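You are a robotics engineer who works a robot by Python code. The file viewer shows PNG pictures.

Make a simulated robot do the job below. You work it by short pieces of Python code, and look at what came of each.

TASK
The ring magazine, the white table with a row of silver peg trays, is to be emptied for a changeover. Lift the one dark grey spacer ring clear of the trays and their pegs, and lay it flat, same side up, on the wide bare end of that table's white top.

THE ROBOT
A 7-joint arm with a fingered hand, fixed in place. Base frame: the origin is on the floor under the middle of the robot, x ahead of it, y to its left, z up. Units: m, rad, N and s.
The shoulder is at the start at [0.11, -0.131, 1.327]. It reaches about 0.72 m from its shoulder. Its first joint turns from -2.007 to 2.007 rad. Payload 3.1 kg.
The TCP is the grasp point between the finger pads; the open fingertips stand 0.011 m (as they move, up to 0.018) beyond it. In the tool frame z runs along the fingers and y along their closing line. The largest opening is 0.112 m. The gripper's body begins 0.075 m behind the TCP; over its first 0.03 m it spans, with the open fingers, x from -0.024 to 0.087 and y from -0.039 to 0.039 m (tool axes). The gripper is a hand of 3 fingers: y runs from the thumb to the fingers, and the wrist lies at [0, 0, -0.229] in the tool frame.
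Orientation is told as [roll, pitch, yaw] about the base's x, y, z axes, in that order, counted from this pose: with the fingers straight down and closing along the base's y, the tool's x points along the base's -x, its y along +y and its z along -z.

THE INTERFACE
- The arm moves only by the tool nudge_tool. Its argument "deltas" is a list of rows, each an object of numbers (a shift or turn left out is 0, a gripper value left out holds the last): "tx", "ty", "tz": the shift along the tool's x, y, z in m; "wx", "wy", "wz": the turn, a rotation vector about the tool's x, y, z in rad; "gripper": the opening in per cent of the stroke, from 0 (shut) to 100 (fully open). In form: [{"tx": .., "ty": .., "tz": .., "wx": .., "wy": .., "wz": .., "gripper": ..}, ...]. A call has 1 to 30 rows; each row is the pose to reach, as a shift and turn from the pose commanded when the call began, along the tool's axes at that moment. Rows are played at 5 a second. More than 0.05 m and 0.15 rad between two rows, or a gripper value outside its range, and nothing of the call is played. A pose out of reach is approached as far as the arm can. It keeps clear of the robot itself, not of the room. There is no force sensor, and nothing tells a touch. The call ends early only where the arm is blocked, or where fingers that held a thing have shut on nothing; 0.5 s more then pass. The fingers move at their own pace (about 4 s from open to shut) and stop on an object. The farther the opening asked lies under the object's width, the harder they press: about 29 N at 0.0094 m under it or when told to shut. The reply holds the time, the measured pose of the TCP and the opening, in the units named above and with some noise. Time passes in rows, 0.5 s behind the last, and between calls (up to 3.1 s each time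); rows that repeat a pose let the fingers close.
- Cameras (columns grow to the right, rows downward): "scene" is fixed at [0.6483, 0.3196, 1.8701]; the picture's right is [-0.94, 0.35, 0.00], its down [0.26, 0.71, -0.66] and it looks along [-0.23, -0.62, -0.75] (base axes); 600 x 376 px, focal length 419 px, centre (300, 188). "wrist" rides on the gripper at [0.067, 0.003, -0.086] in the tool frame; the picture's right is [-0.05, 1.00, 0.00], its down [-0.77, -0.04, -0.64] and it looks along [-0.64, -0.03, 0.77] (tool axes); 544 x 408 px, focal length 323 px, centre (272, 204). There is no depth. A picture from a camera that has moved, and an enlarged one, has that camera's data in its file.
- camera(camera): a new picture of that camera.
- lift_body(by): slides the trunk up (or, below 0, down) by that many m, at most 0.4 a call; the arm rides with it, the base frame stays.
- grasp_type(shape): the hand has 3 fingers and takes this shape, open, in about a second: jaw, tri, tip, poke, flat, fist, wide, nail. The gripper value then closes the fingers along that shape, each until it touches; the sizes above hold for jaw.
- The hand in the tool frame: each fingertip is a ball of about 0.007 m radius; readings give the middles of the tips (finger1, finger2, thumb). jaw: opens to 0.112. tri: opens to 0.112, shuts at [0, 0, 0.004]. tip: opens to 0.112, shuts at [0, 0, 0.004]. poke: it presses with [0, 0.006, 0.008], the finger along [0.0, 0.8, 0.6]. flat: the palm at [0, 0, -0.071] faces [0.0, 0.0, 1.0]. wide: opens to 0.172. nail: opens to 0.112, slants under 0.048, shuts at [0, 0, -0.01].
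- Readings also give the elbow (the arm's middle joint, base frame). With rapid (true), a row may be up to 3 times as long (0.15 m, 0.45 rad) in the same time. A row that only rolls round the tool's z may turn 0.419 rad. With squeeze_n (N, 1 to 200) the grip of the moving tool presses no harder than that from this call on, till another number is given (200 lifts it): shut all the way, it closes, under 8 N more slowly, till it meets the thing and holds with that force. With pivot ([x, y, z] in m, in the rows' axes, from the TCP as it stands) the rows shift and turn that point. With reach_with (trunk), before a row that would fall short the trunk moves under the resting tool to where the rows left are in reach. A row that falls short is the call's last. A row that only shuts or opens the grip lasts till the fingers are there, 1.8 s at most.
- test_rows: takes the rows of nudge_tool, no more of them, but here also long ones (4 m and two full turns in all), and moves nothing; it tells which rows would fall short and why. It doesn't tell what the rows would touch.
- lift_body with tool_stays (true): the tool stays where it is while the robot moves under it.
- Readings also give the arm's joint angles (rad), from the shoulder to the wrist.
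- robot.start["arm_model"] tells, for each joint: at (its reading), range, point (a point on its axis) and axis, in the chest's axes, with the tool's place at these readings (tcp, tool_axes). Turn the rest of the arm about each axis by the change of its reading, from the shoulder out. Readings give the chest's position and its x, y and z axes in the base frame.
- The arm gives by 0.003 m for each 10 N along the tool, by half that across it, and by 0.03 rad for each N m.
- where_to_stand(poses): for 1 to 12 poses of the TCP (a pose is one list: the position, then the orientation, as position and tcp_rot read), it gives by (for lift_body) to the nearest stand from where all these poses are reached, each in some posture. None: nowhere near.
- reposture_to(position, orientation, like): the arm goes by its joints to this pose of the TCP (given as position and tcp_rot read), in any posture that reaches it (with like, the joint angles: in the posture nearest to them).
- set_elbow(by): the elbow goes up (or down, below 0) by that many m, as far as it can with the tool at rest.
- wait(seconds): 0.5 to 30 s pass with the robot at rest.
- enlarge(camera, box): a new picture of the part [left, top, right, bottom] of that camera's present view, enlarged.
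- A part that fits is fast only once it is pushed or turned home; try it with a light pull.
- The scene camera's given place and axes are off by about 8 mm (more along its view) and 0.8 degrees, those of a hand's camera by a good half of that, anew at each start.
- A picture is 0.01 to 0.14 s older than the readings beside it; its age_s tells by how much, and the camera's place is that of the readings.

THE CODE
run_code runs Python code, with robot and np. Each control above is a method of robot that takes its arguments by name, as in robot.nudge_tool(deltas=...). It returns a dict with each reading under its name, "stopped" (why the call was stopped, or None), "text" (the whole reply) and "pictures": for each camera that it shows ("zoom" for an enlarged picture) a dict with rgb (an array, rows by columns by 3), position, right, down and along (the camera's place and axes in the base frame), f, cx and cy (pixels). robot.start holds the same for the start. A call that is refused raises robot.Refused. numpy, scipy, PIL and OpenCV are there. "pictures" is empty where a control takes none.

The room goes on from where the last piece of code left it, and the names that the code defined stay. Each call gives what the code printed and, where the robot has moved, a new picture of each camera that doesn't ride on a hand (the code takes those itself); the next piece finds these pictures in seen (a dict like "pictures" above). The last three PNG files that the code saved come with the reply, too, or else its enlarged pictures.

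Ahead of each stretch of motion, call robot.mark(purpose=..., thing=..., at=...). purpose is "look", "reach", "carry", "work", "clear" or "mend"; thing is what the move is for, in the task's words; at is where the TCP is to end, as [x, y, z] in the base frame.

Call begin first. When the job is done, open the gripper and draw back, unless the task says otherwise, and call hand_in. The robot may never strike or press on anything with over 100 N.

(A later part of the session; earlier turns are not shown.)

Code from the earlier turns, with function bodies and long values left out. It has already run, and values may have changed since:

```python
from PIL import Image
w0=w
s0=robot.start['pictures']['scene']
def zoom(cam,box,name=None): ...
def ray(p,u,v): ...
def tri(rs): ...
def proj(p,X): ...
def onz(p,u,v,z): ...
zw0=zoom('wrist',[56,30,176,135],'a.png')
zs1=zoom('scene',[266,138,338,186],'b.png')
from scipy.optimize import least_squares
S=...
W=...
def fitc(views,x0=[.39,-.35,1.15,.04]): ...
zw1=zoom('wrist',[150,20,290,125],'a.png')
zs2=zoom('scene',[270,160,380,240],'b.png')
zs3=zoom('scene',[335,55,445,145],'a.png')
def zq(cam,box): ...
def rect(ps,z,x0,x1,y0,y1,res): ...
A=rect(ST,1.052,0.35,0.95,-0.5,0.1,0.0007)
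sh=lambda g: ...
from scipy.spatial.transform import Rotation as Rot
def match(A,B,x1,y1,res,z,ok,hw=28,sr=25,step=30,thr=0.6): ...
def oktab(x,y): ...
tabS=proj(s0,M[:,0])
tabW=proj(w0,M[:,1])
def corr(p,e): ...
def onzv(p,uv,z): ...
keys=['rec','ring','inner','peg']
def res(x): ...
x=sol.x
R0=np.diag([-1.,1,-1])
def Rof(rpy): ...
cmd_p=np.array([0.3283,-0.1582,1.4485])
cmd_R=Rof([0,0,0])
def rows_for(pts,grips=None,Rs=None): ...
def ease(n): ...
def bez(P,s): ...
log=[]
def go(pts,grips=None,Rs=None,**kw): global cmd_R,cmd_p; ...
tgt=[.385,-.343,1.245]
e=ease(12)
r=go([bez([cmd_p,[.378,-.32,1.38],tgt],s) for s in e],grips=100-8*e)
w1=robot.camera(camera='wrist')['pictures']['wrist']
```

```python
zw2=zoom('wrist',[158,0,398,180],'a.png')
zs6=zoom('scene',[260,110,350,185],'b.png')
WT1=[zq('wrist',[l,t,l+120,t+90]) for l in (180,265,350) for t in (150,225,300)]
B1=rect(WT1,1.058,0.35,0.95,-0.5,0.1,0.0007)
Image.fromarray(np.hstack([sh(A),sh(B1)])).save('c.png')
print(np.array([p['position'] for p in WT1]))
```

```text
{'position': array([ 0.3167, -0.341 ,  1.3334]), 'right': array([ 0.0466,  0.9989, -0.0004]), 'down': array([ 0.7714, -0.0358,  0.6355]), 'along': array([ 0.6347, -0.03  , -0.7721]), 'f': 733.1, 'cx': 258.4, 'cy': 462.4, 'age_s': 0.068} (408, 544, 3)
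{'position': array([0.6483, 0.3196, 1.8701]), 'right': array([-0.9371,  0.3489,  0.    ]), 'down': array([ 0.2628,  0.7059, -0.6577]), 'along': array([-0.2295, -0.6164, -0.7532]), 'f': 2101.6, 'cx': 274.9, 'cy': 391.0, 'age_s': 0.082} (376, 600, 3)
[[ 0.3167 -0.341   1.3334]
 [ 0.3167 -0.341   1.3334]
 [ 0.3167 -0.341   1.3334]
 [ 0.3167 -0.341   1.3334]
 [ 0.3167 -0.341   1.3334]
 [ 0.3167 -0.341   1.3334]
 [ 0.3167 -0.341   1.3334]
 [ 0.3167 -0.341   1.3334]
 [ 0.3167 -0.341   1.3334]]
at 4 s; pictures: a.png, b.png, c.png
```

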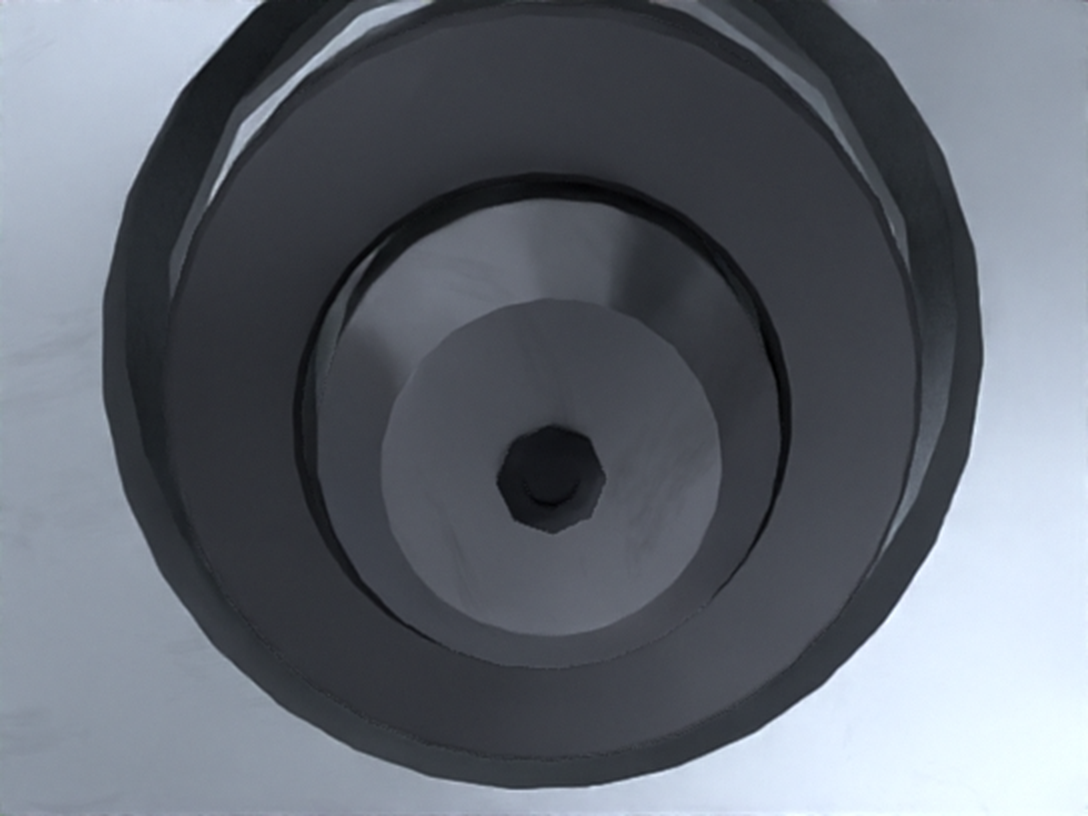

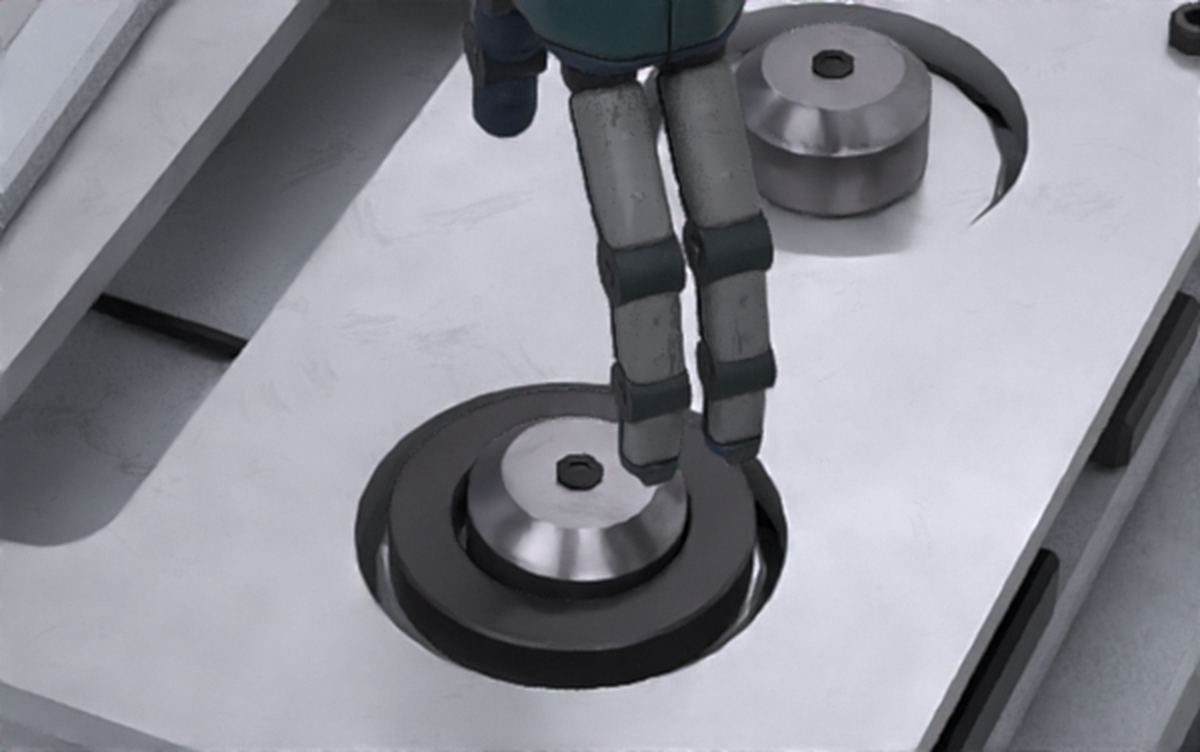

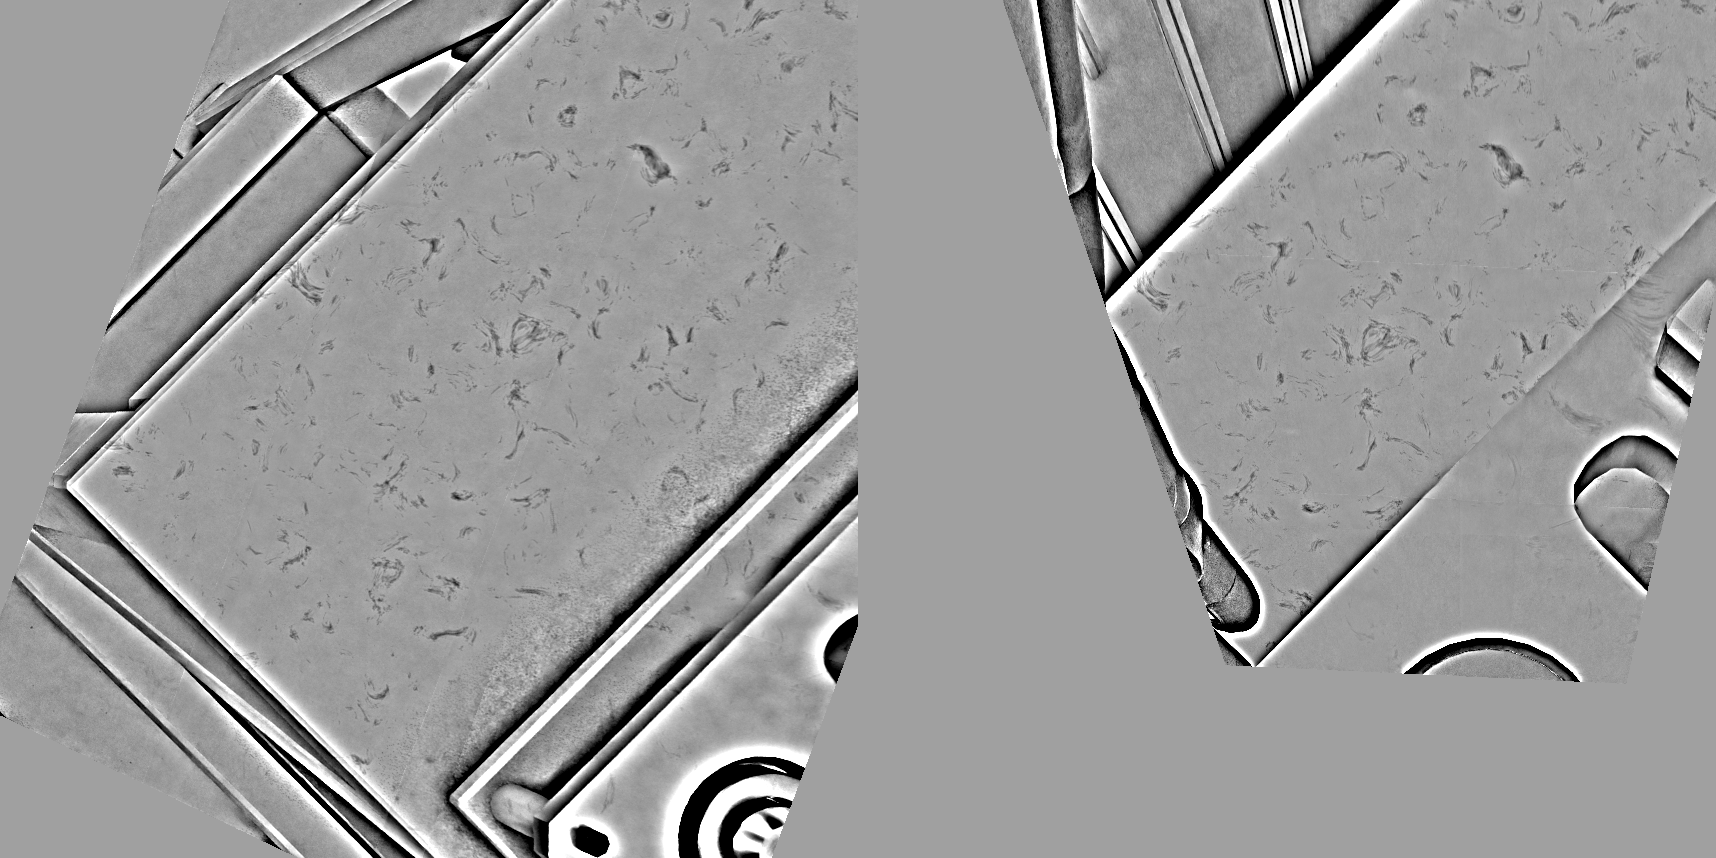

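```python
W2={'rec':[(104,300),(103,375),(112,430),(130,475),(160,545),(210,635),(275,700),(350,745),(430,775),(510,787),(600,786),(680,768),(760,733),(830,680),(890,612),(937,535),(970,440),(983,355),(975,255),(945,160),(895,72),(830,3),(262,5),(185,90),(130,190)],
'ring':[(165,390),(172,310),(205,215),(260,130),(340,62),(430,20),(650,12),(750,60),(830,140),(890,235),(918,340),(915,440),(885,545),(830,630),(760,692),(660,742),(550,759),(440,745),(340,705),(250,630),(190,525)],
'inner':[(294,420),(305,350),(345,270),(410,212),(480,180),(545,173),(620,184),(690,220),(750,285),(783,355),(791,420),(778,490),(745,560),(715,598),(430,640),(370,598),(325,540),(303,480)],
'peg':[(381,465),(395,405),(425,357),(480,315),(550,298),(620,312),(680,355),(712,410),(721,465),(708,535),(665,595),(610,626),(550,636),(485,624),(425,583),(392,530)]}
def oktab1(x,y):
    i=(0.95-x)/.0007;j=(0.1-y)/.0007
    return 620<i+j<985 and j>300+ (i-300)*0.42
M1=match(A,B1,0.95,0.1,0.0007,1.052,oktab1);M1[:,1,2]=1.058;print(len(M1))
tabS1=proj(s0,M1[:,0]);tabW1=proj(w1,M1[:,1])
def tipsw(r): return np.array(r['position'])+np.array(r['fingertips'])@Rof(r['tcp_rot']).T
T0=tipsw(robot.start);T1=tipsw(log[0][1])
def res2(x,usetips=1):
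    es,ew,zt=x[:6],x[6:12],x[12];n0,n1=x[29:35],x[35:41]
    cs=lambda p:corr(p,es);c0=lambda p:corr(p,ew+n0);c1=lambda p:corr(p,ew+n1)
    r=[es[:3]/np.array([.006,.006,.01]),es[3:]/.009,ew[:3]/.003,ew[3:]/.006,n0[:3]/.0006,n0[3:]/.001,n1[:3]/.0006,n1[3:]/.001]
    r.append(((onzv(cs(s0),tabS,zt)-onzv(c0(w0),tabW,zt))[:,:2]/.0008).ravel())
    r.append(((onzv(cs(s0),tabS1,zt)-onzv(c1(w1),tabW1,zt))[:,:2]/.0008).ravel())
    for n,k in enumerate(keys):
        c=x[13+4*n:17+4*n]
        for p,pts in((cs(zs1),S[k]),(c0(zw0),W[k]),(c1(zw2),W2[k])):
            r.append((np.linalg.norm(onzv(p,np.array(pts)/2,c[2])[:,:2]-c[:2],axis=1)-c[3])/.0004)
    zp=x[15]
    r.append(((onzv(cs(zs2),np.array([(540,413),(622,390)])/2,zp)-onzv(c0(zw1),np.array([(626,542),(609,393)])/2,zp))[:,:2]/.0005).ravel())
    r.append(usetips*((proj(cs(zs6),T1)*2-[(735,433),(651,453),(503,108)])/7).ravel())
    r.append(usetips*((proj(cs(zs3),T0)*2-[(708,622),(614,645),(358,254)])/8).ravel())
    r.append(usetips*((proj(corr(w1,ew),T1)*2-[(948,283),(905,382),(225,360)])/10).ravel())
    return np.concatenate(r)
for u in (0,1):
    sol=least_squares(res2,np.r_[x[:29],np.zeros(12)],loss='soft_l1',x_scale=0.01,args=(u,))
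    y=sol.x
    print(y[:6],y[6:12],y[12],y[29:]);print(y[13:29].reshape(4,4));print(np.std(sol.fun),np.sqrt(np.diag(np.linalg.inv(sol.jac.T@sol.jac)))[12:17]);print(res2(y)[-18:])
```

```text
145
[ 0.0089 -0.0049  0.0028  0.0039  0.0056 -0.0025] [ 0.0005  0.0009  0.0014  0.01   -0.0024  0.0022] 1.061735445427486 [-0.0003  0.0001 -0.      0.0001 -0.0007  0.0002  0.0003 -0.0001  0.0001
  0.      0.0006 -0.0001]
[[ 0.3817 -0.3405  1.1597  0.0514]
 [ 0.3817 -0.3406  1.1647  0.0436]
 [ 0.3818 -0.3406  1.1657  0.0286]
 [ 0.3803 -0.3396  1.1794  0.0186]]
0.45641205319249756 [0.0035 0.0033 0.003  0.0034 0.0002]
[-4.6661 -1.773  -5.4478 -1.072  -4.4322 -0.8853 -5.9993 -0.0417 -6.0156
  0.3685 -4.5185  0.4039 -5.0594  1.6725 -3.7258  2.0633 -1.8787  2.5433]
[ 0.0014 -0.0058  0.0067  0.0043  0.006  -0.0021] [-0.0045  0.0043  0.0063  0.0101 -0.0027  0.0025] 1.0602477049545511 [-0.0003  0.0002  0.0002  0.0001 -0.0008  0.0002  0.0002 -0.      0.0001
 -0.      0.0006 -0.0001]
[[ 0.3873 -0.3459  1.1581  0.0514]
 [ 0.3873 -0.346   1.1632  0.0436]
 [ 0.3874 -0.346   1.1642  0.0286]
 [ 0.3859 -0.345   1.1779  0.0186]]
0.47025703727698315 [0.0014 0.0008 0.001  0.0012 0.0002]
[ 0.1719 -1.1374 -0.6308 -0.4145 -0.0983 -0.4397 -0.529   0.3697 -0.5669
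  0.8049  0.1335  0.5718 -0.0295 -1.1718  0.5951  0.0055 -0.4361  0.3724]
at 4 s; pictures: none, as the robot has not moved
```

```python
tgt=[.3885,-.3448,1.173]
robot.mark(purpose='reach',thing='dark grey spacer ring',at=[.3873,-.3458,1.169])
e=ease(7)
r=go([bez([cmd_p,[tgt[0],tgt[1],1.215],tgt],s) for s in e],grips=92-3*e)
w2=robot.camera(camera='wrist')['pictures']['wrist']
print({k:v for k,v in w2.items() if k!='rgb'})
Image.fromarray(w2['rgb']).resize((1088,816),Image.LANCZOS).save('a.png')
zs7=zoom('scene',[266,133,338,183],'b.png')
```

```text
time: 5.3
position: [0.3887, -0.3449, 1.1731]
tcp_rot: [0.001, 0.001, 0.0]
grip_width: 0.0997
shape: jaw
fingertips: [[0.0092, 0.0557, 0.0059], [-0.01, 0.0561, 0.0053], [0.0002, -0.0567, 0.0027]]
joint angles: [1.471, -0.895, 0.668, 1.538, 0.0, 0.935, -2.147]
elbow: [0.2194, -0.2334, 1.5125]
joints allow a turn about the tool's z of: [5.411, -0.873]
trunk travel left (down, up): [-0.924, 0.066]
chest position: [0.0008, -0.0016, 1.3478]
chest axes: [[1.0, 0.0, -0.0005], [0.0, 1.0, 0.0012], [0.0005, -0.0012, 1.0]]
stopped None cmd [ 0.3885 -0.3448  1.173 ]
{'position': array([ 0.321 , -0.3417,  1.2603]), 'right': array([0.045 , 0.999 , 0.0015]), 'down': array([ 0.7719, -0.0357,  0.6347]), 'along': array([ 0.6342, -0.0274, -0.7728]), 'f': 323.4, 'cx': 272.0, 'cy': 204.0, 'age_s': 0.073}
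{'position': array([0.6483, 0.3196, 1.8701]), 'right': array([-0.9371,  0.3489,  0.    ]), 'down': array([ 0.2628,  0.7059, -0.6577]), 'along': array([-0.2295, -0.6164, -0.7532]), 'f': 3152.4, 'cx': 285.0, 'cy': 413.6, 'age_s': 0.088} (376, 600, 3)
at 5 s; pictures: scene, a.png, b.png
```

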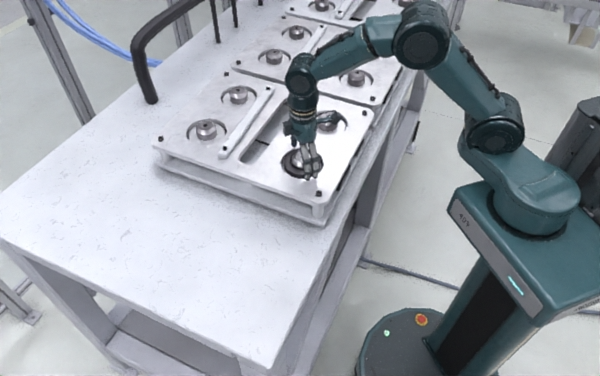

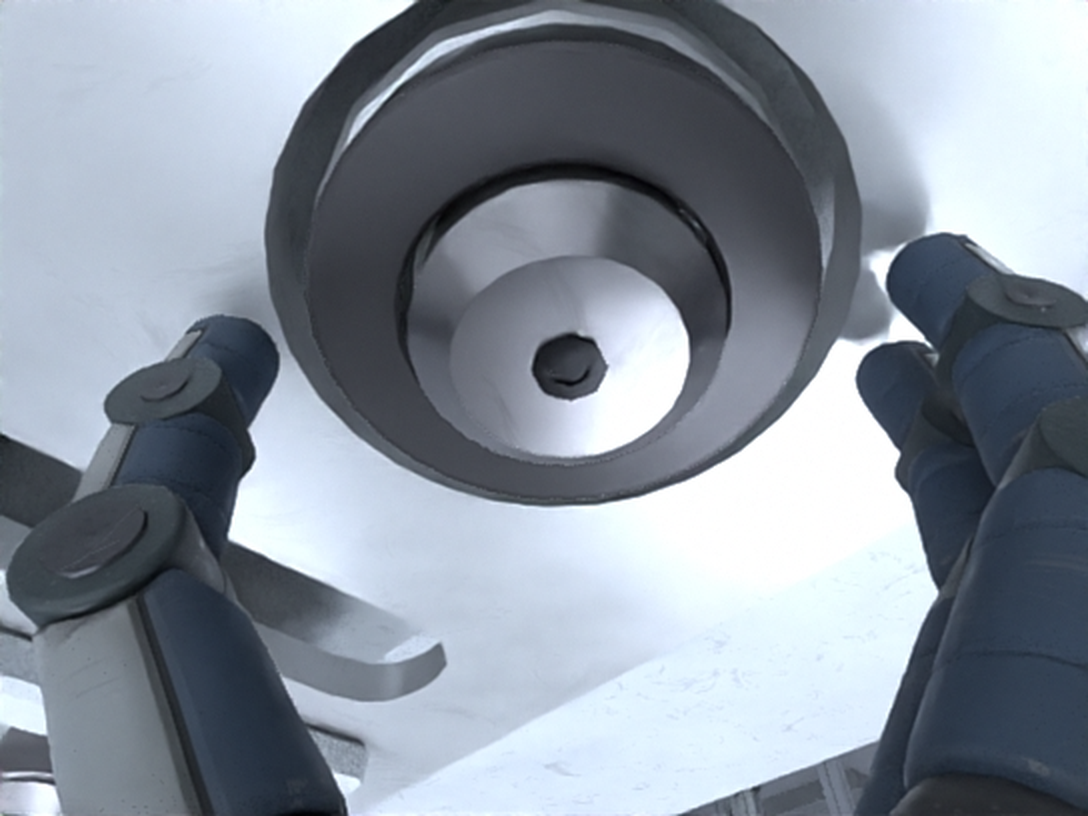

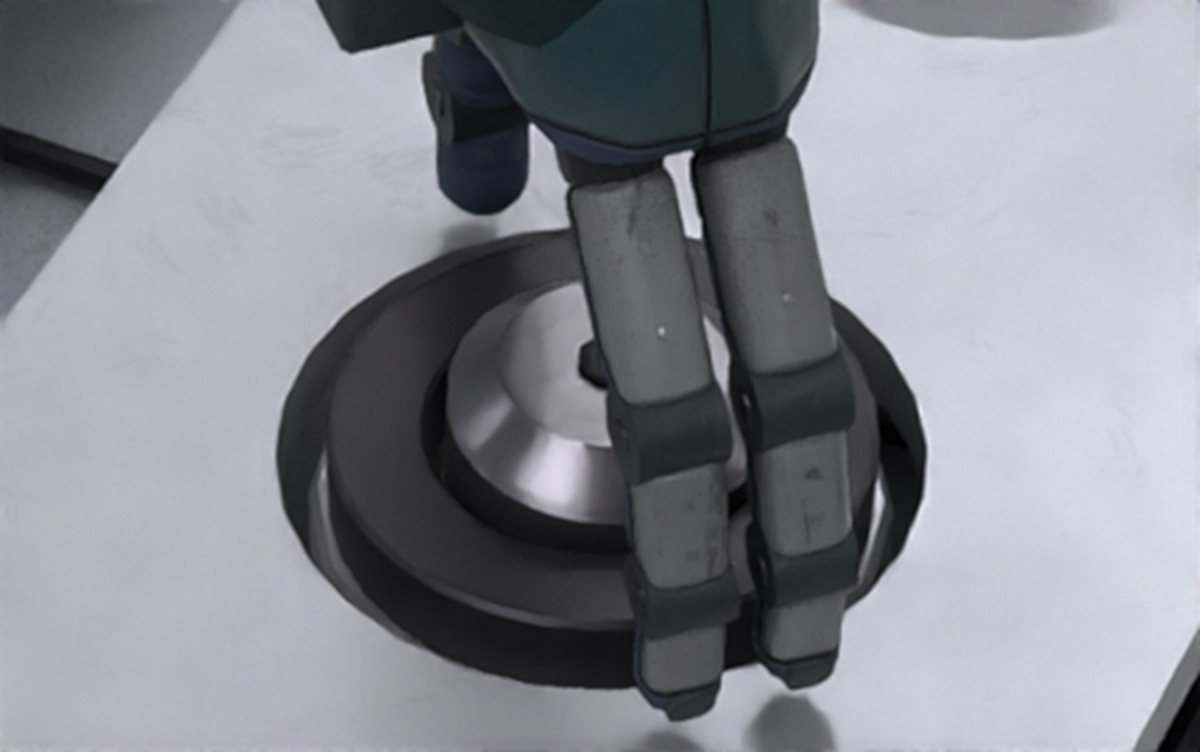

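```python
W3={'rec':[(265,240),(272,180),(303,108),(355,45),(415,3),(720,8),(775,50),(820,100),(848,155),(862,215),(860,265),(843,325),(812,380),(770,425),(720,462),(650,492),(560,505),(480,497),(410,471),(350,428),(305,375),(275,310)],
'ring':[(306,280),(318,205),(360,135),(430,75),(500,48),(570,42),(650,55),(730,97),(790,160),(820,240),(817,310),(790,375),(735,440),(650,487),(560,499),(480,488),(400,450),(335,380)],
'inner':[(397,300),(415,240),(470,187),(565,162),(650,178),(705,222),(731,295),(408,365)],
'peg':[(449,360),(470,300),(520,265),(572,256),(630,268),(675,305),(690,355),(675,410),(630,447),(570,458),(510,445),(465,408)]}
T2=tipsw(log[1][1])
def res3(x):
    r=[res2(x[:41])];es,ew=x[:6],x[6:12];n=x[41:47]
    r+=[n[:3]/.0006,n[3:]/.001]
    for i,k in enumerate(keys):
        c=x[13+4*i:17+4*i]
        r.append((np.linalg.norm(onzv(corr(w2,ew+n),np.array(W3[k])/2,c[2])[:,:2]-c[:2],axis=1)-c[3])/.0004)
    r.append(((proj(corr(zs7,es),T2)*2-[(797,640),(680,672),(483,170)])/8).ravel())
    r.append(((proj(corr(w2,ew),T2)*2-[(938,281),(897,382),(235,358)])/10).ravel())
    return np.concatenate(r)
sol=least_squares(res3,np.r_[y,np.zeros(6)],loss='soft_l1',x_scale=0.01)
y3=sol.x
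print(y3[:6],y3[6:12],y3[12],y3[29:]);print(y3[13:29].reshape(4,4));print(res3(y3)[-12:]);print(T2)
zoom('scene',[296,168,326,188],'a.png');zoom('wrist',[400,80,520,210],'b.png');zoom('wrist',[70,120,190,210],'c.png');
```

```text
[ 0.0011 -0.0055  0.0045  0.0042  0.0053 -0.0026] [-0.0051  0.0049  0.0063  0.01   -0.0024  0.0019] 1.0591742436815776 [-0.0001  0.0001  0.0001  0.0002 -0.0007  0.0003 -0.     -0.0002  0.0007
  0.0002  0.0006 -0.0001 -0.      0.0003 -0.0006 -0.0002 -0.0001 -0.    ]
[[ 0.3881 -0.3467  1.1572  0.0516]
 [ 0.3881 -0.3467  1.1624  0.0437]
 [ 0.3881 -0.3467  1.1635  0.0287]
 [ 0.3867 -0.3458  1.1772  0.0187]]
[-1.0095  0.0974 -0.9271 -0.0128 -0.1589 -0.1802 -0.9612  0.0826 -0.0411
  0.0341 -0.0464  1.0574]
[[ 0.3795 -0.2892  1.1673]
 [ 0.3987 -0.2888  1.1678]
 [ 0.3885 -0.4016  1.1703]]
{'position': array([0.6483, 0.3196, 1.8701]), 'right': array([-0.9371,  0.3489,  0.    ]), 'down': array([ 0.2628,  0.7059, -0.6577]), 'along': array([-0.2295, -0.6164, -0.7532]), 'f': 6707.2, 'cx': 124.0, 'cy': 348.0, 'age_s': 0.088} (376, 600, 3)
{'position': array([ 0.321 , -0.3417,  1.2603]), 'right': array([0.045 , 0.999 , 0.0015]), 'down': array([ 0.7719, -0.0357,  0.6347]), 'along': array([ 0.6342, -0.0274, -0.7728]), 'f': 1015.1, 'cx': -309.7, 'cy': 389.2, 'age_s': 0.073} (408, 544, 3)
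{'position': array([ 0.321 , -0.3417,  1.2603]), 'right': array([0.045 , 0.999 , 0.0015]), 'down': array([ 0.7719, -0.0357,  0.6347]), 'along': array([ 0.6342, -0.0274, -0.7728]), 'f': 1466.2, 'cx': 915.7, 'cy': 380.8, 'age_s': 0.073} (408, 544, 3)
at 5 s; pictures: a.png, b.png, c.png
```

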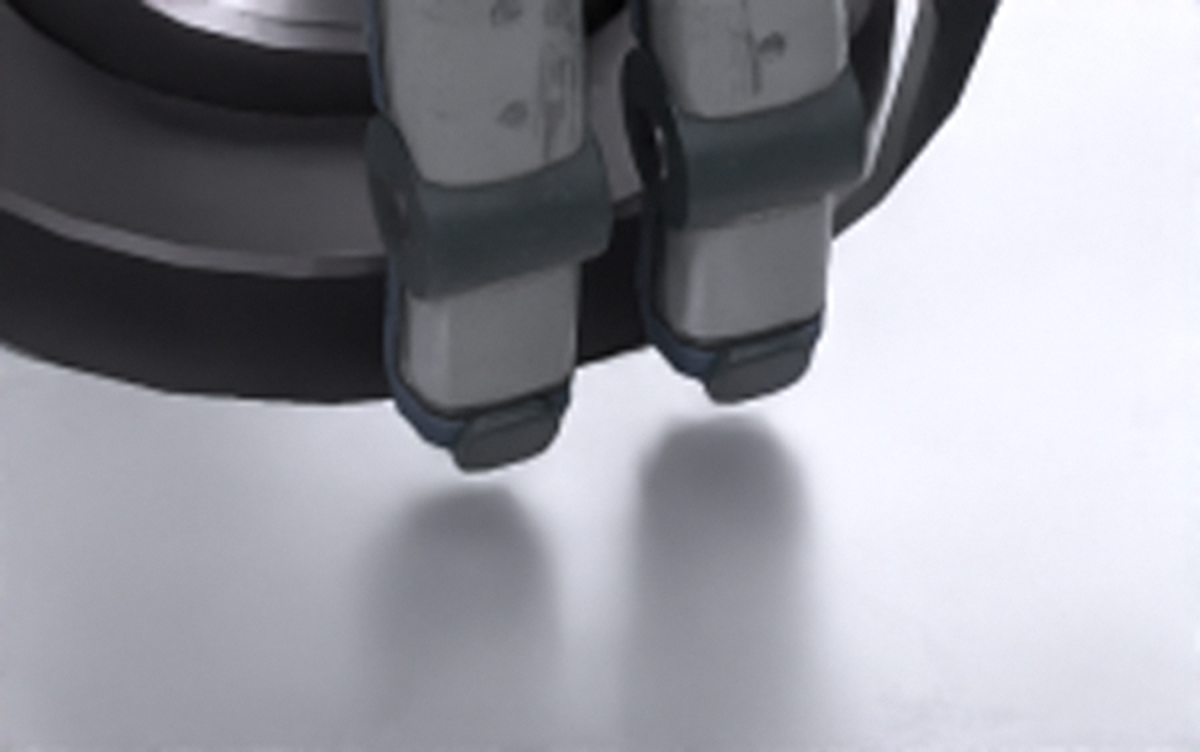

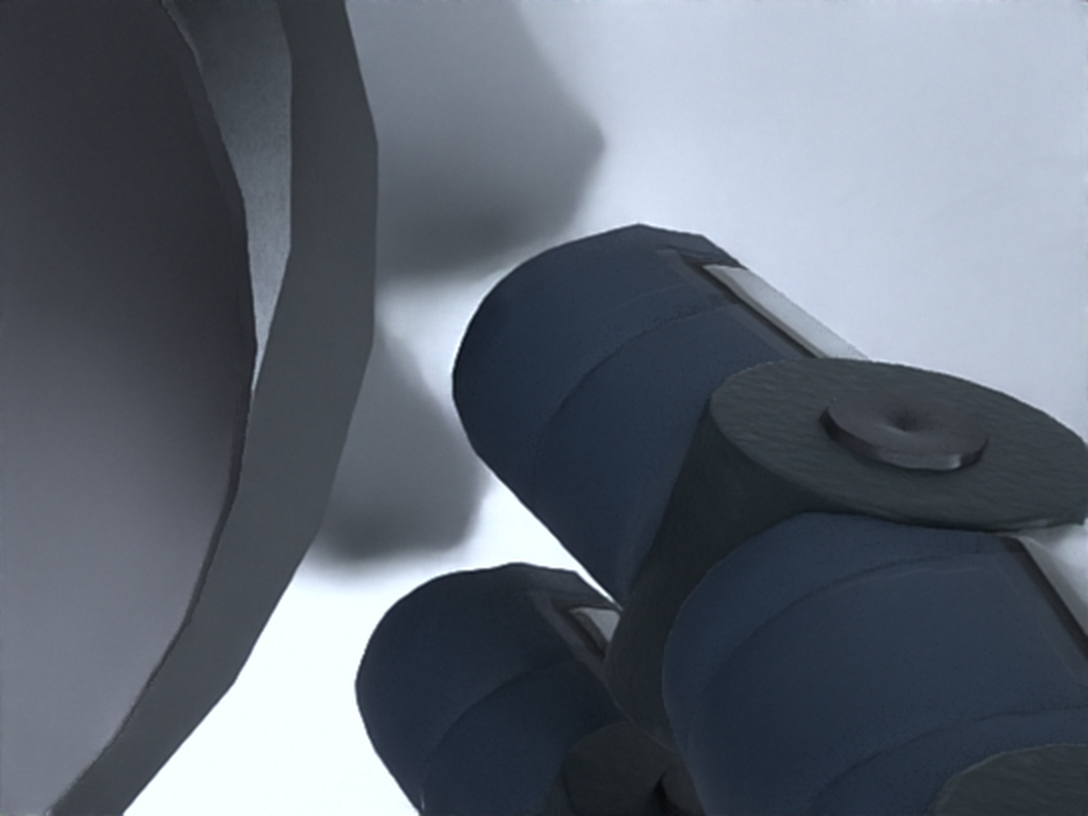

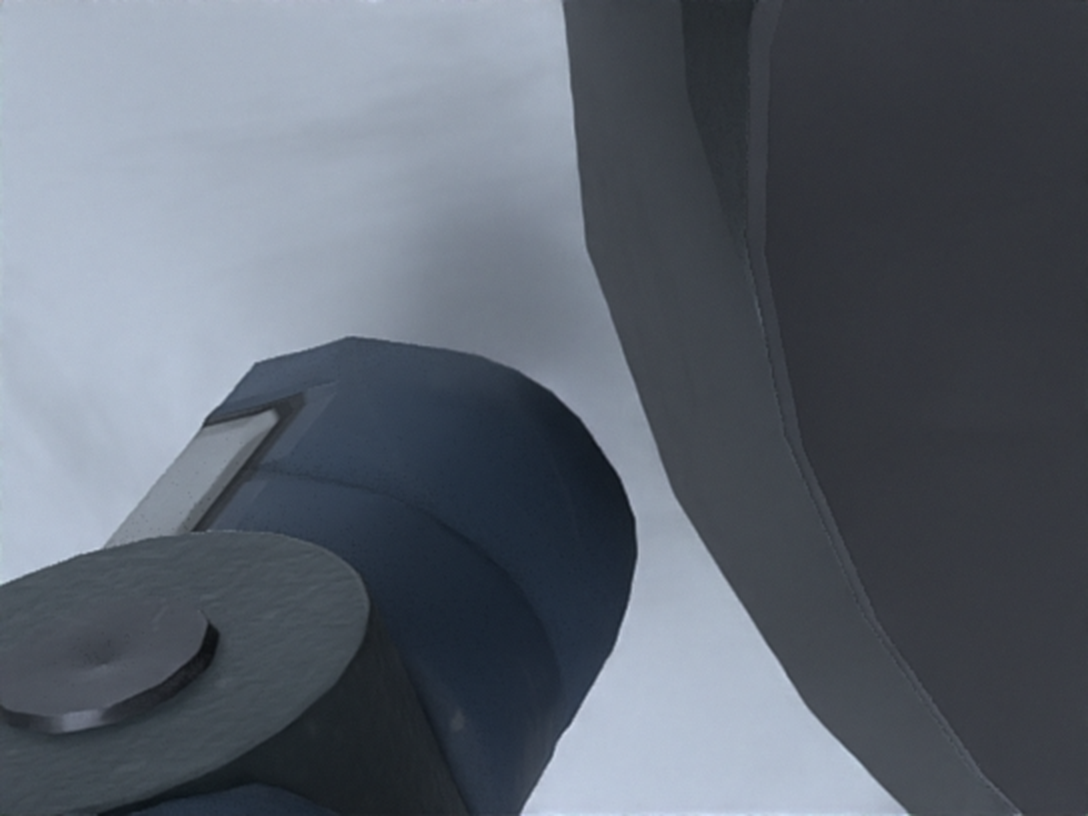

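```python
tgt=np.array([.3882,-.3462,1.168])
robot.mark(purpose='reach',thing='dark grey spacer ring',at=list(tgt))
r=go([[.3883,-.3459,1.170],tgt,tgt,tgt],grips=[89,86,82,60],squeeze_n=20)
w3=robot.camera(camera='wrist')['pictures']['wrist']
print({k:v for k,v in w3.items() if k!='rgb'})
Image.fromarray(w3['rgb']).resize((1088,816),Image.LANCZOS).save('a.png')
zs8=zoom('scene',[266,133,338,183],'b.png')
```

```text
time: 6.9
position: [0.3877, -0.3459, 1.1703]
tcp_rot: [0.001, -0.001, 0.0]
grip_width: 0.0846
shape: jaw
fingertips: [[0.0098, 0.0477, 0.0055], [-0.0099, 0.0469, 0.0055], [-0.0004, -0.0456, 0.0049]]
joint angles: [1.473, -0.892, 0.677, 1.539, 0.002, 0.925, -2.152]
elbow: [0.2179, -0.2346, 1.5108]
joints allow a turn about the tool's z of: [5.411, -0.873]
trunk travel left (down, up): [-0.924, 0.066]
chest position: [0.0003, -0.0009, 1.3478]
chest axes: [[1.0, 0.0, -0.0001], [0.0, 1.0, 0.0008], [0.0001, -0.0008, 1.0]]
stopped None cmd [ 0.3882 -0.3462  1.168 ]
{'position': array([ 0.3191, -0.3426,  1.2582]), 'right': array([0.0467, 0.9989, 0.0008]), 'down': array([ 0.77  , -0.0365,  0.6371]), 'along': array([ 0.6364, -0.0292, -0.7708]), 'f': 323.4, 'cx': 272.0, 'cy': 204.0, 'age_s': 0.071}
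{'position': array([0.6483, 0.3196, 1.8701]), 'right': array([-0.9371,  0.3489,  0.    ]), 'down': array([ 0.2628,  0.7059, -0.6577]), 'along': array([-0.2295, -0.6164, -0.7532]), 'f': 3152.4, 'cx': 285.0, 'cy': 413.6, 'age_s': 0.086} (376, 600, 3)
at 7 s; pictures: scene, a.png, b.png
```

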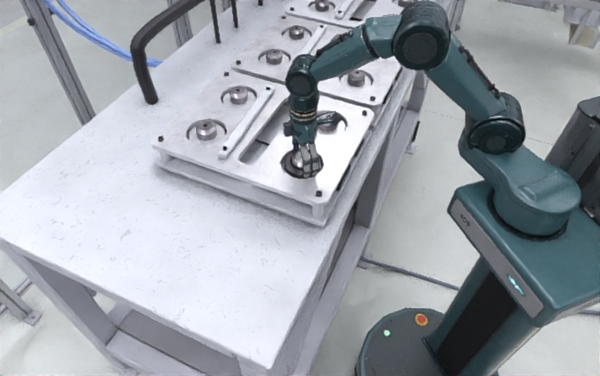

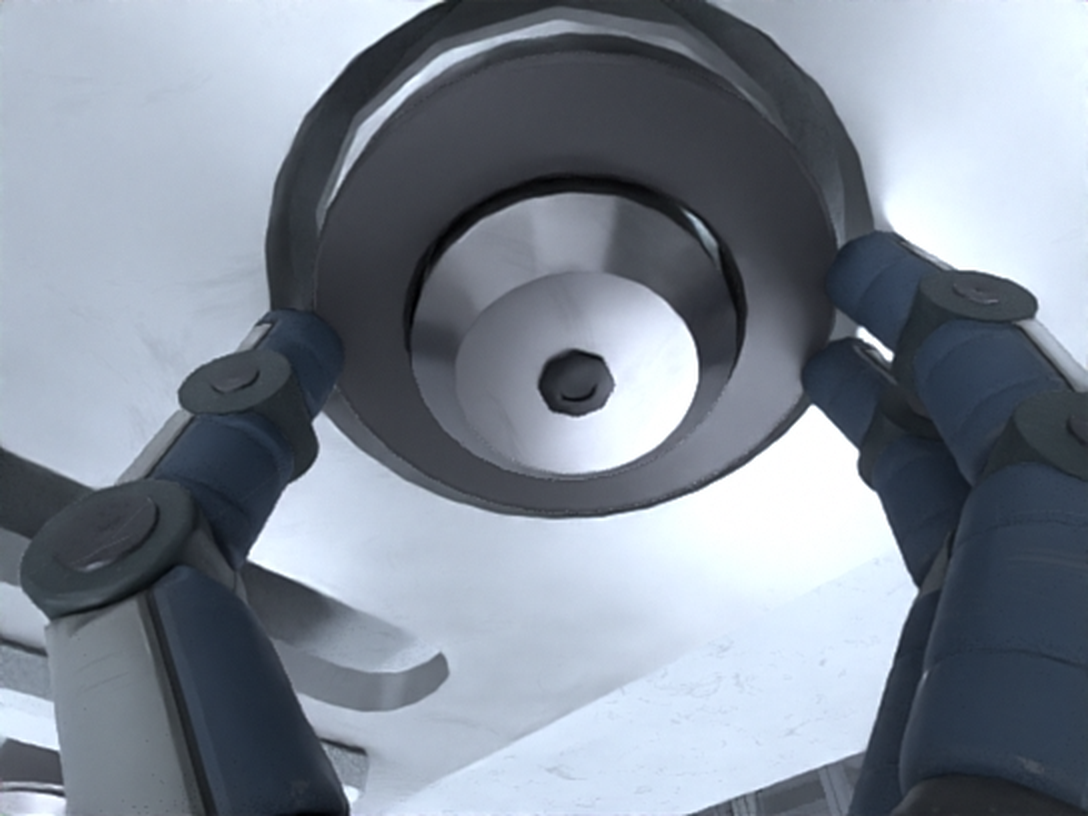

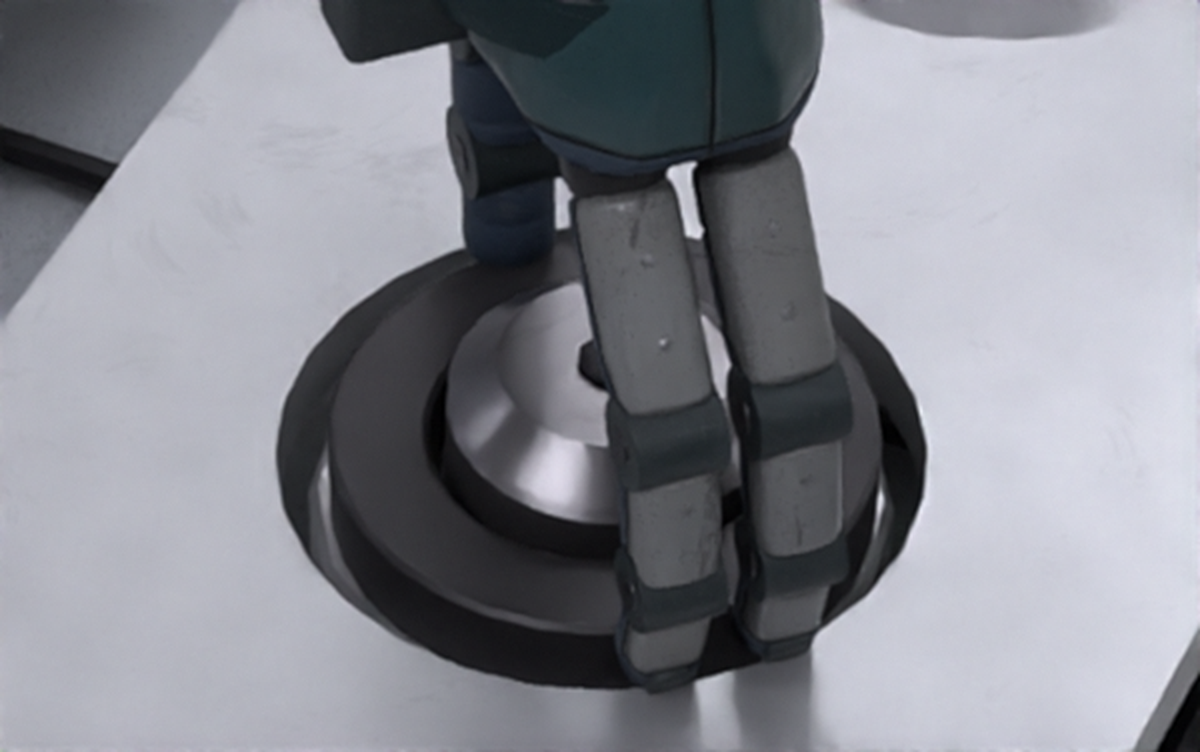

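```python
p0=cmd_p.copy()
robot.mark(purpose='carry',thing='dark grey spacer ring',at=list(p0+[0,0,0.05]))
r=go([p0+[0,0,d] for d in (0.002,0.005,0.010,0.016)])
w4=robot.camera(camera='wrist')['pictures']['wrist']
Image.fromarray(w4['rgb']).resize((1088,816),Image.LANCZOS).save('a.png')
zs9=zoom('scene',[266,133,338,183],'b.png')
```

```text
time: 8.2
position: [0.387, -0.3472, 1.1831]
tcp_rot: [0.001, 0.003, 0.0]
grip_width: 0.0675
shape: jaw
fingertips: [[0.0105, 0.0396, 0.0058], [-0.0098, 0.0397, 0.0056], [-0.0006, -0.0395, 0.0042]]
joint angles: [1.464, -0.883, 0.646, 1.532, 0.0, 0.965, -2.152]
elbow: [0.2165, -0.2324, 1.5113]
joints allow a turn about the tool's z of: [5.411, -0.873]
trunk travel left (down, up): [-0.924, 0.066]
chest position: [0.001, -0.0017, 1.3477]
chest axes: [[1.0, 0.0, -0.0007], [0.0, 1.0, 0.0013], [0.0007, -0.0013, 1.0]]
stopped None cmd [ 0.3882 -0.3462  1.184 ]
{'position': array([0.6483, 0.3196, 1.8701]), 'right': array([-0.9371,  0.3489,  0.    ]), 'down': array([ 0.2628,  0.7059, -0.6577]), 'along': array([-0.2295, -0.6164, -0.7532]), 'f': 3152.4, 'cx': 285.0, 'cy': 413.6, 'age_s': 0.09} (376, 600, 3)
at 8 s; pictures: scene, a.png, b.png
```

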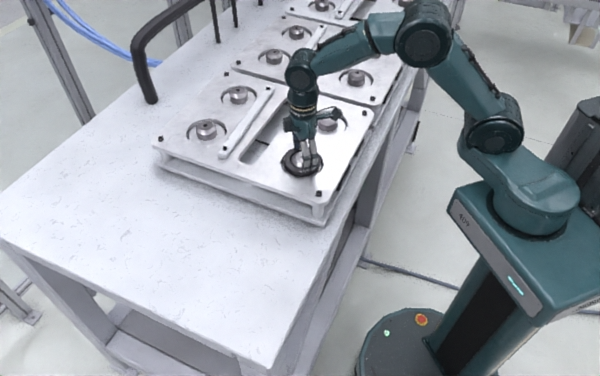

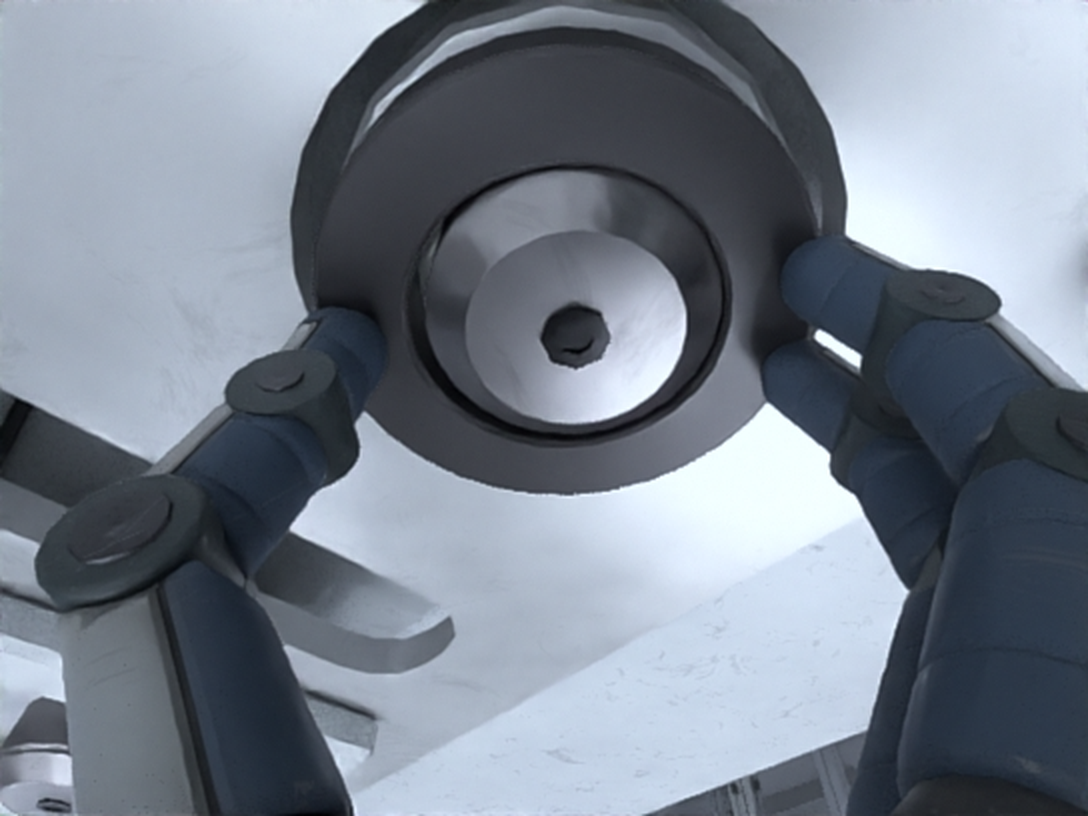

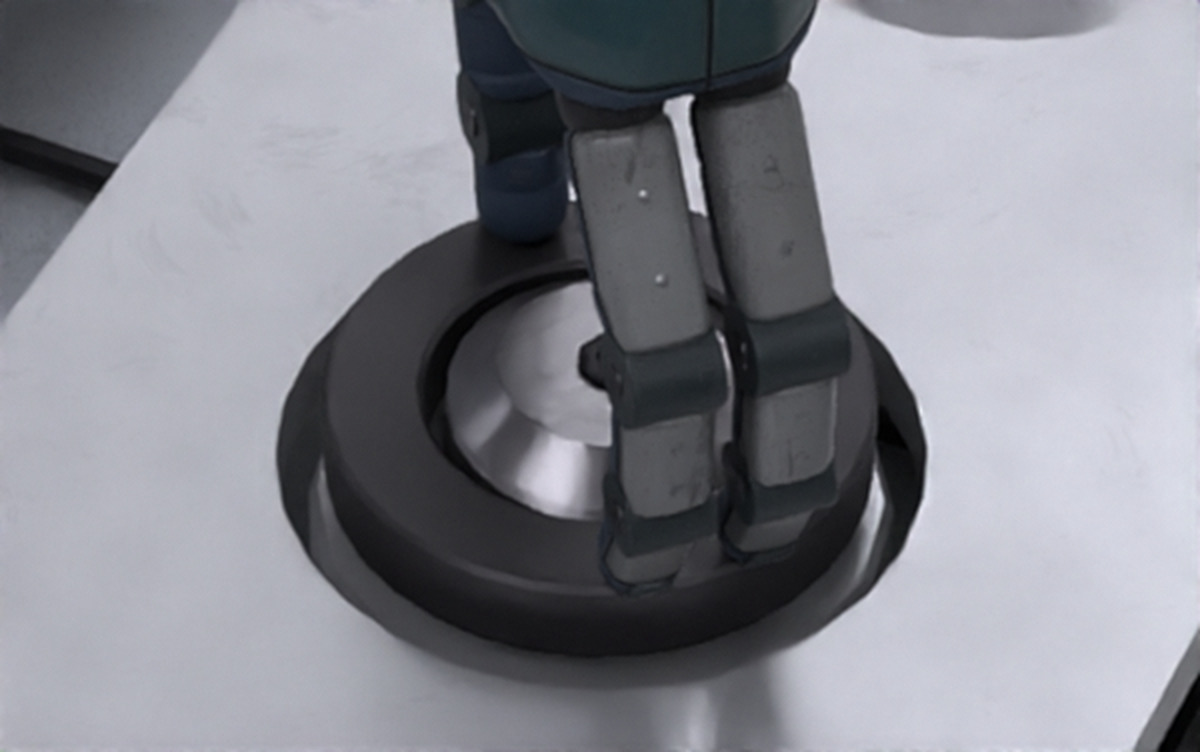

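```python
zoom('scene',[294,160,324,180],'a.png');zoom('wrist',[360,100,480,210],'b.png');zoom('wrist',[120,130,230,215],'c.png');
```

```text
{'position': array([0.6483, 0.3196, 1.8701]), 'right': array([-0.9371,  0.3489,  0.    ]), 'down': array([ 0.2628,  0.7059, -0.6577]), 'along': array([-0.2295, -0.6164, -0.7532]), 'f': 6707.2, 'cx': 156.0, 'cy': 476.0, 'age_s': 0.09} (376, 600, 3)
{'position': array([ 0.3194, -0.3435,  1.2706]), 'right': array([0.0461, 0.9989, 0.0021]), 'down': array([ 0.7716, -0.037 ,  0.635 ]), 'along': array([ 0.6344, -0.0276, -0.7726]), 'f': 1199.6, 'cx': -276.9, 'cy': 385.7, 'age_s': 0.075} (408, 544, 3)
{'position': array([ 0.3194, -0.3435,  1.2706]), 'right': array([0.0461, 0.9989, 0.0021]), 'down': array([ 0.7716, -0.037 ,  0.635 ]), 'along': array([ 0.6344, -0.0276, -0.7726]), 'f': 1552.5, 'cx': 737.6, 'cy': 355.2, 'age_s': 0.075} (408, 544, 3)
at 8 s; pictures: a.png, b.png, c.png
```

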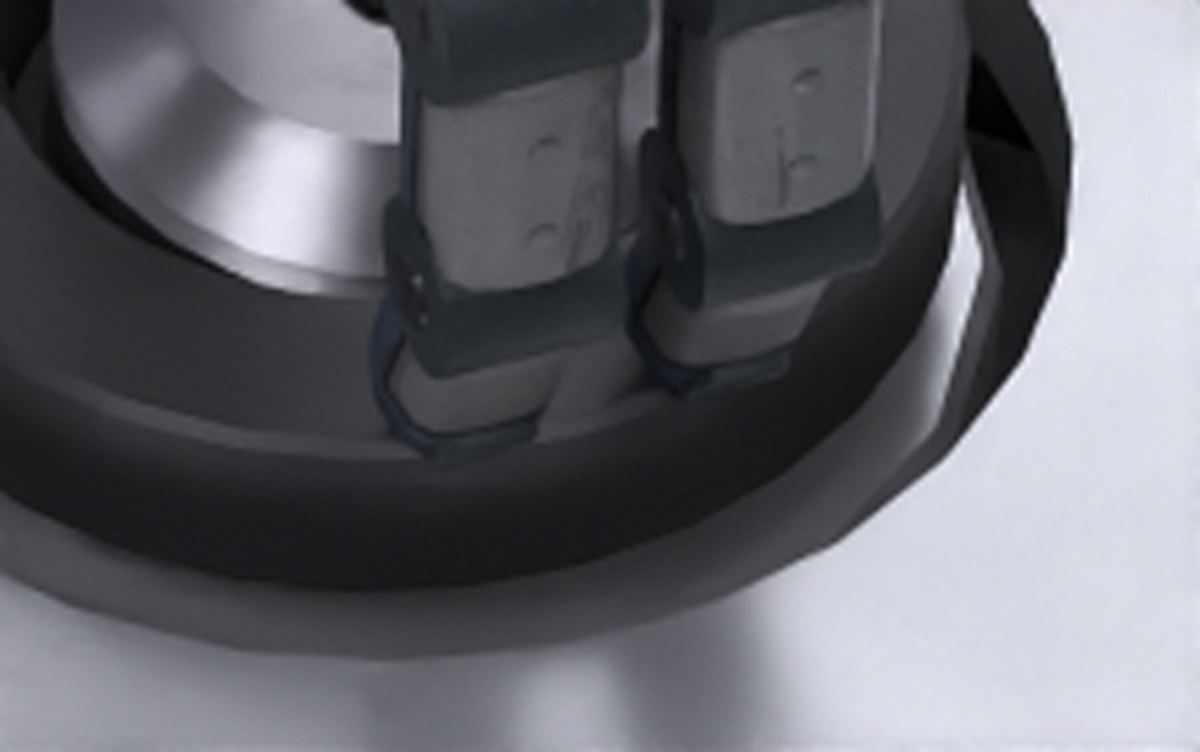

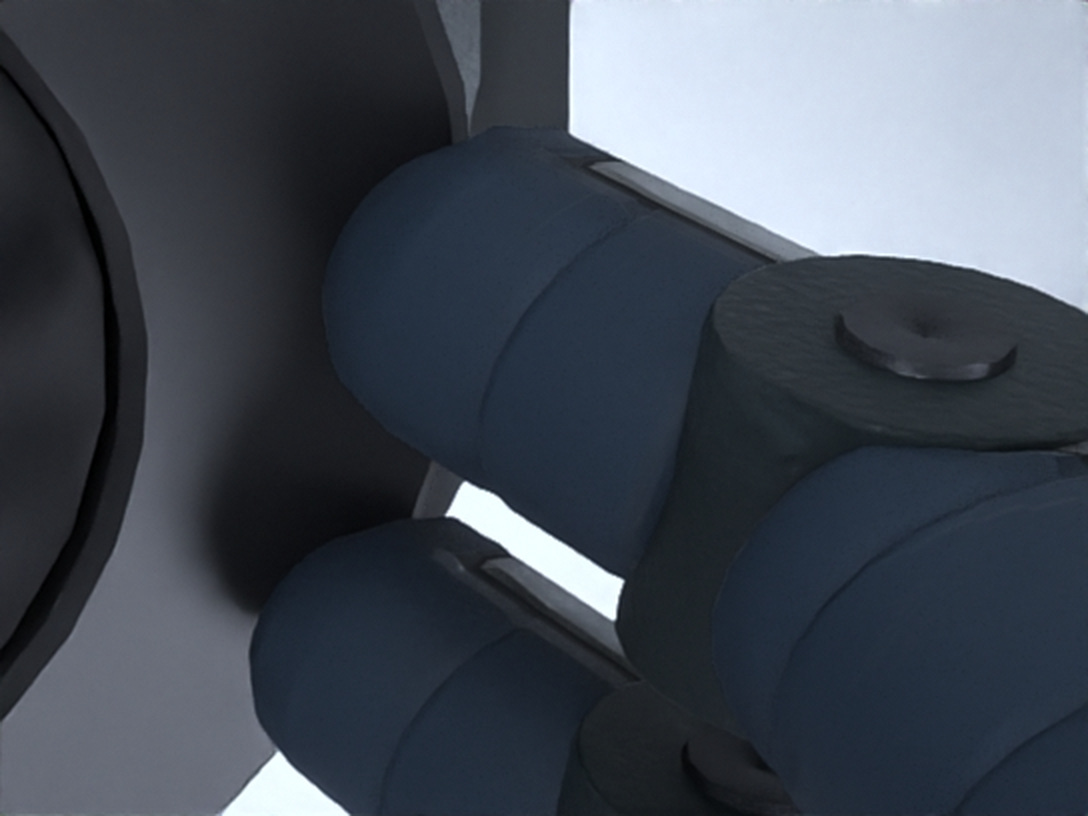

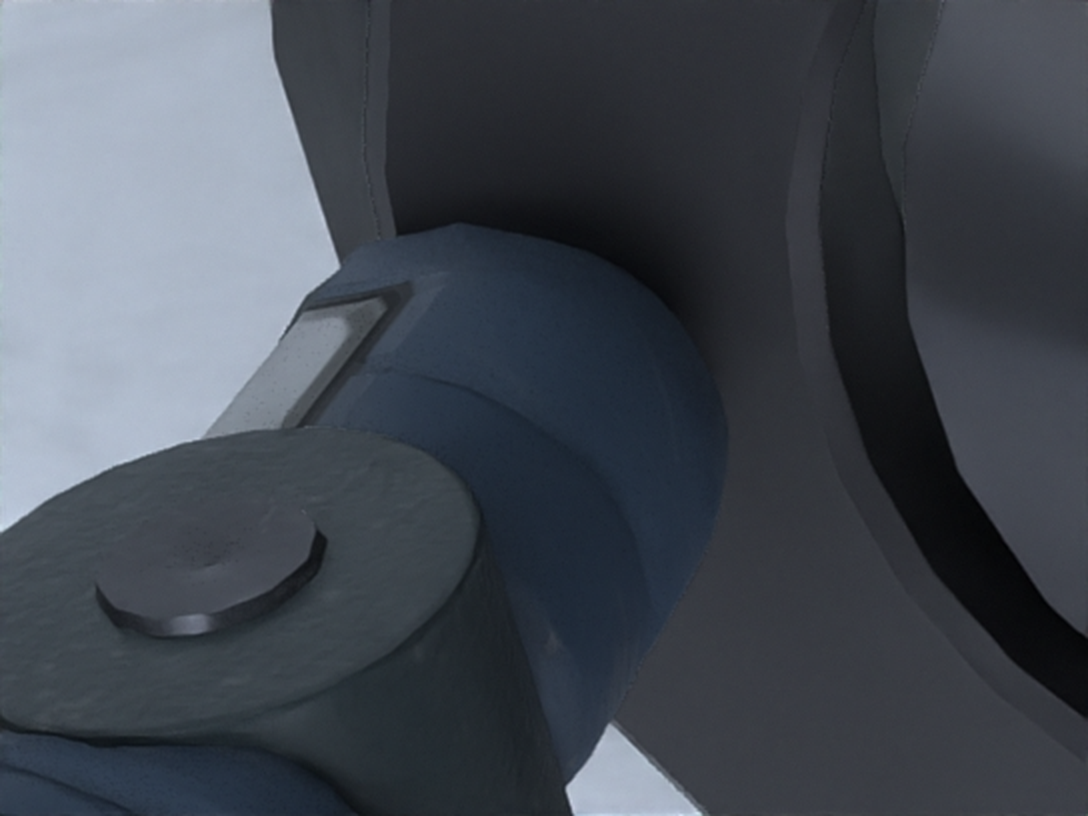

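```python
def fitring(views,x0):
    def res(x):
        n=np.array([x[3],x[4],1.]);n/=np.linalg.norm(n);out=[]
        for p,pts,rad,dz in views:
            c=x[:3]+n*dz
            for u,v in pts:
                o,d=ray(p,u/2,v/2);X=o+d*((c-o)@n)/(d@n);out.append(np.linalg.norm(X-c)-rad)
        return np.array(out)
    s=least_squares(res,x0,x_scale=[.01,.01,.01,.1,.1]);return s.x,np.std(s.fun)
es,ew=y3[:6],y3[6:12]
print(fitring([(corr(w4,ew),[(313,270),(328,200),(365,135),(430,78),(500,50),(570,42),(640,52),(720,92),(780,152),(812,220),(760,408),(700,455),(640,483),(560,494),(480,482),(420,455),(372,415)],.0437,-.0011),
(corr(zs9,es),[(325,410),(340,330),(390,265),(450,228),(335,465),(380,525),(450,568),(530,590),(590,595),(876,400),(865,340)],.0437,-.0011)],[.388,-.347,1.172,0,0]))
print(tipsw(log[-1][1]));print(tipsw(log[-2][1]))
```

```text
(array([ 0.388 , -0.3479,  1.1698, -0.0056,  0.018 ]), np.float64(0.00043302491183542185))
[[ 0.3765 -0.3076  1.1774]
 [ 0.3968 -0.3075  1.1775]
 [ 0.3876 -0.3867  1.1789]]
[[ 0.3779 -0.2982  1.1648]
 [ 0.3976 -0.299   1.1649]
 [ 0.3881 -0.3915  1.1654]]
at 8 s; pictures: none, as the robot has not moved
```

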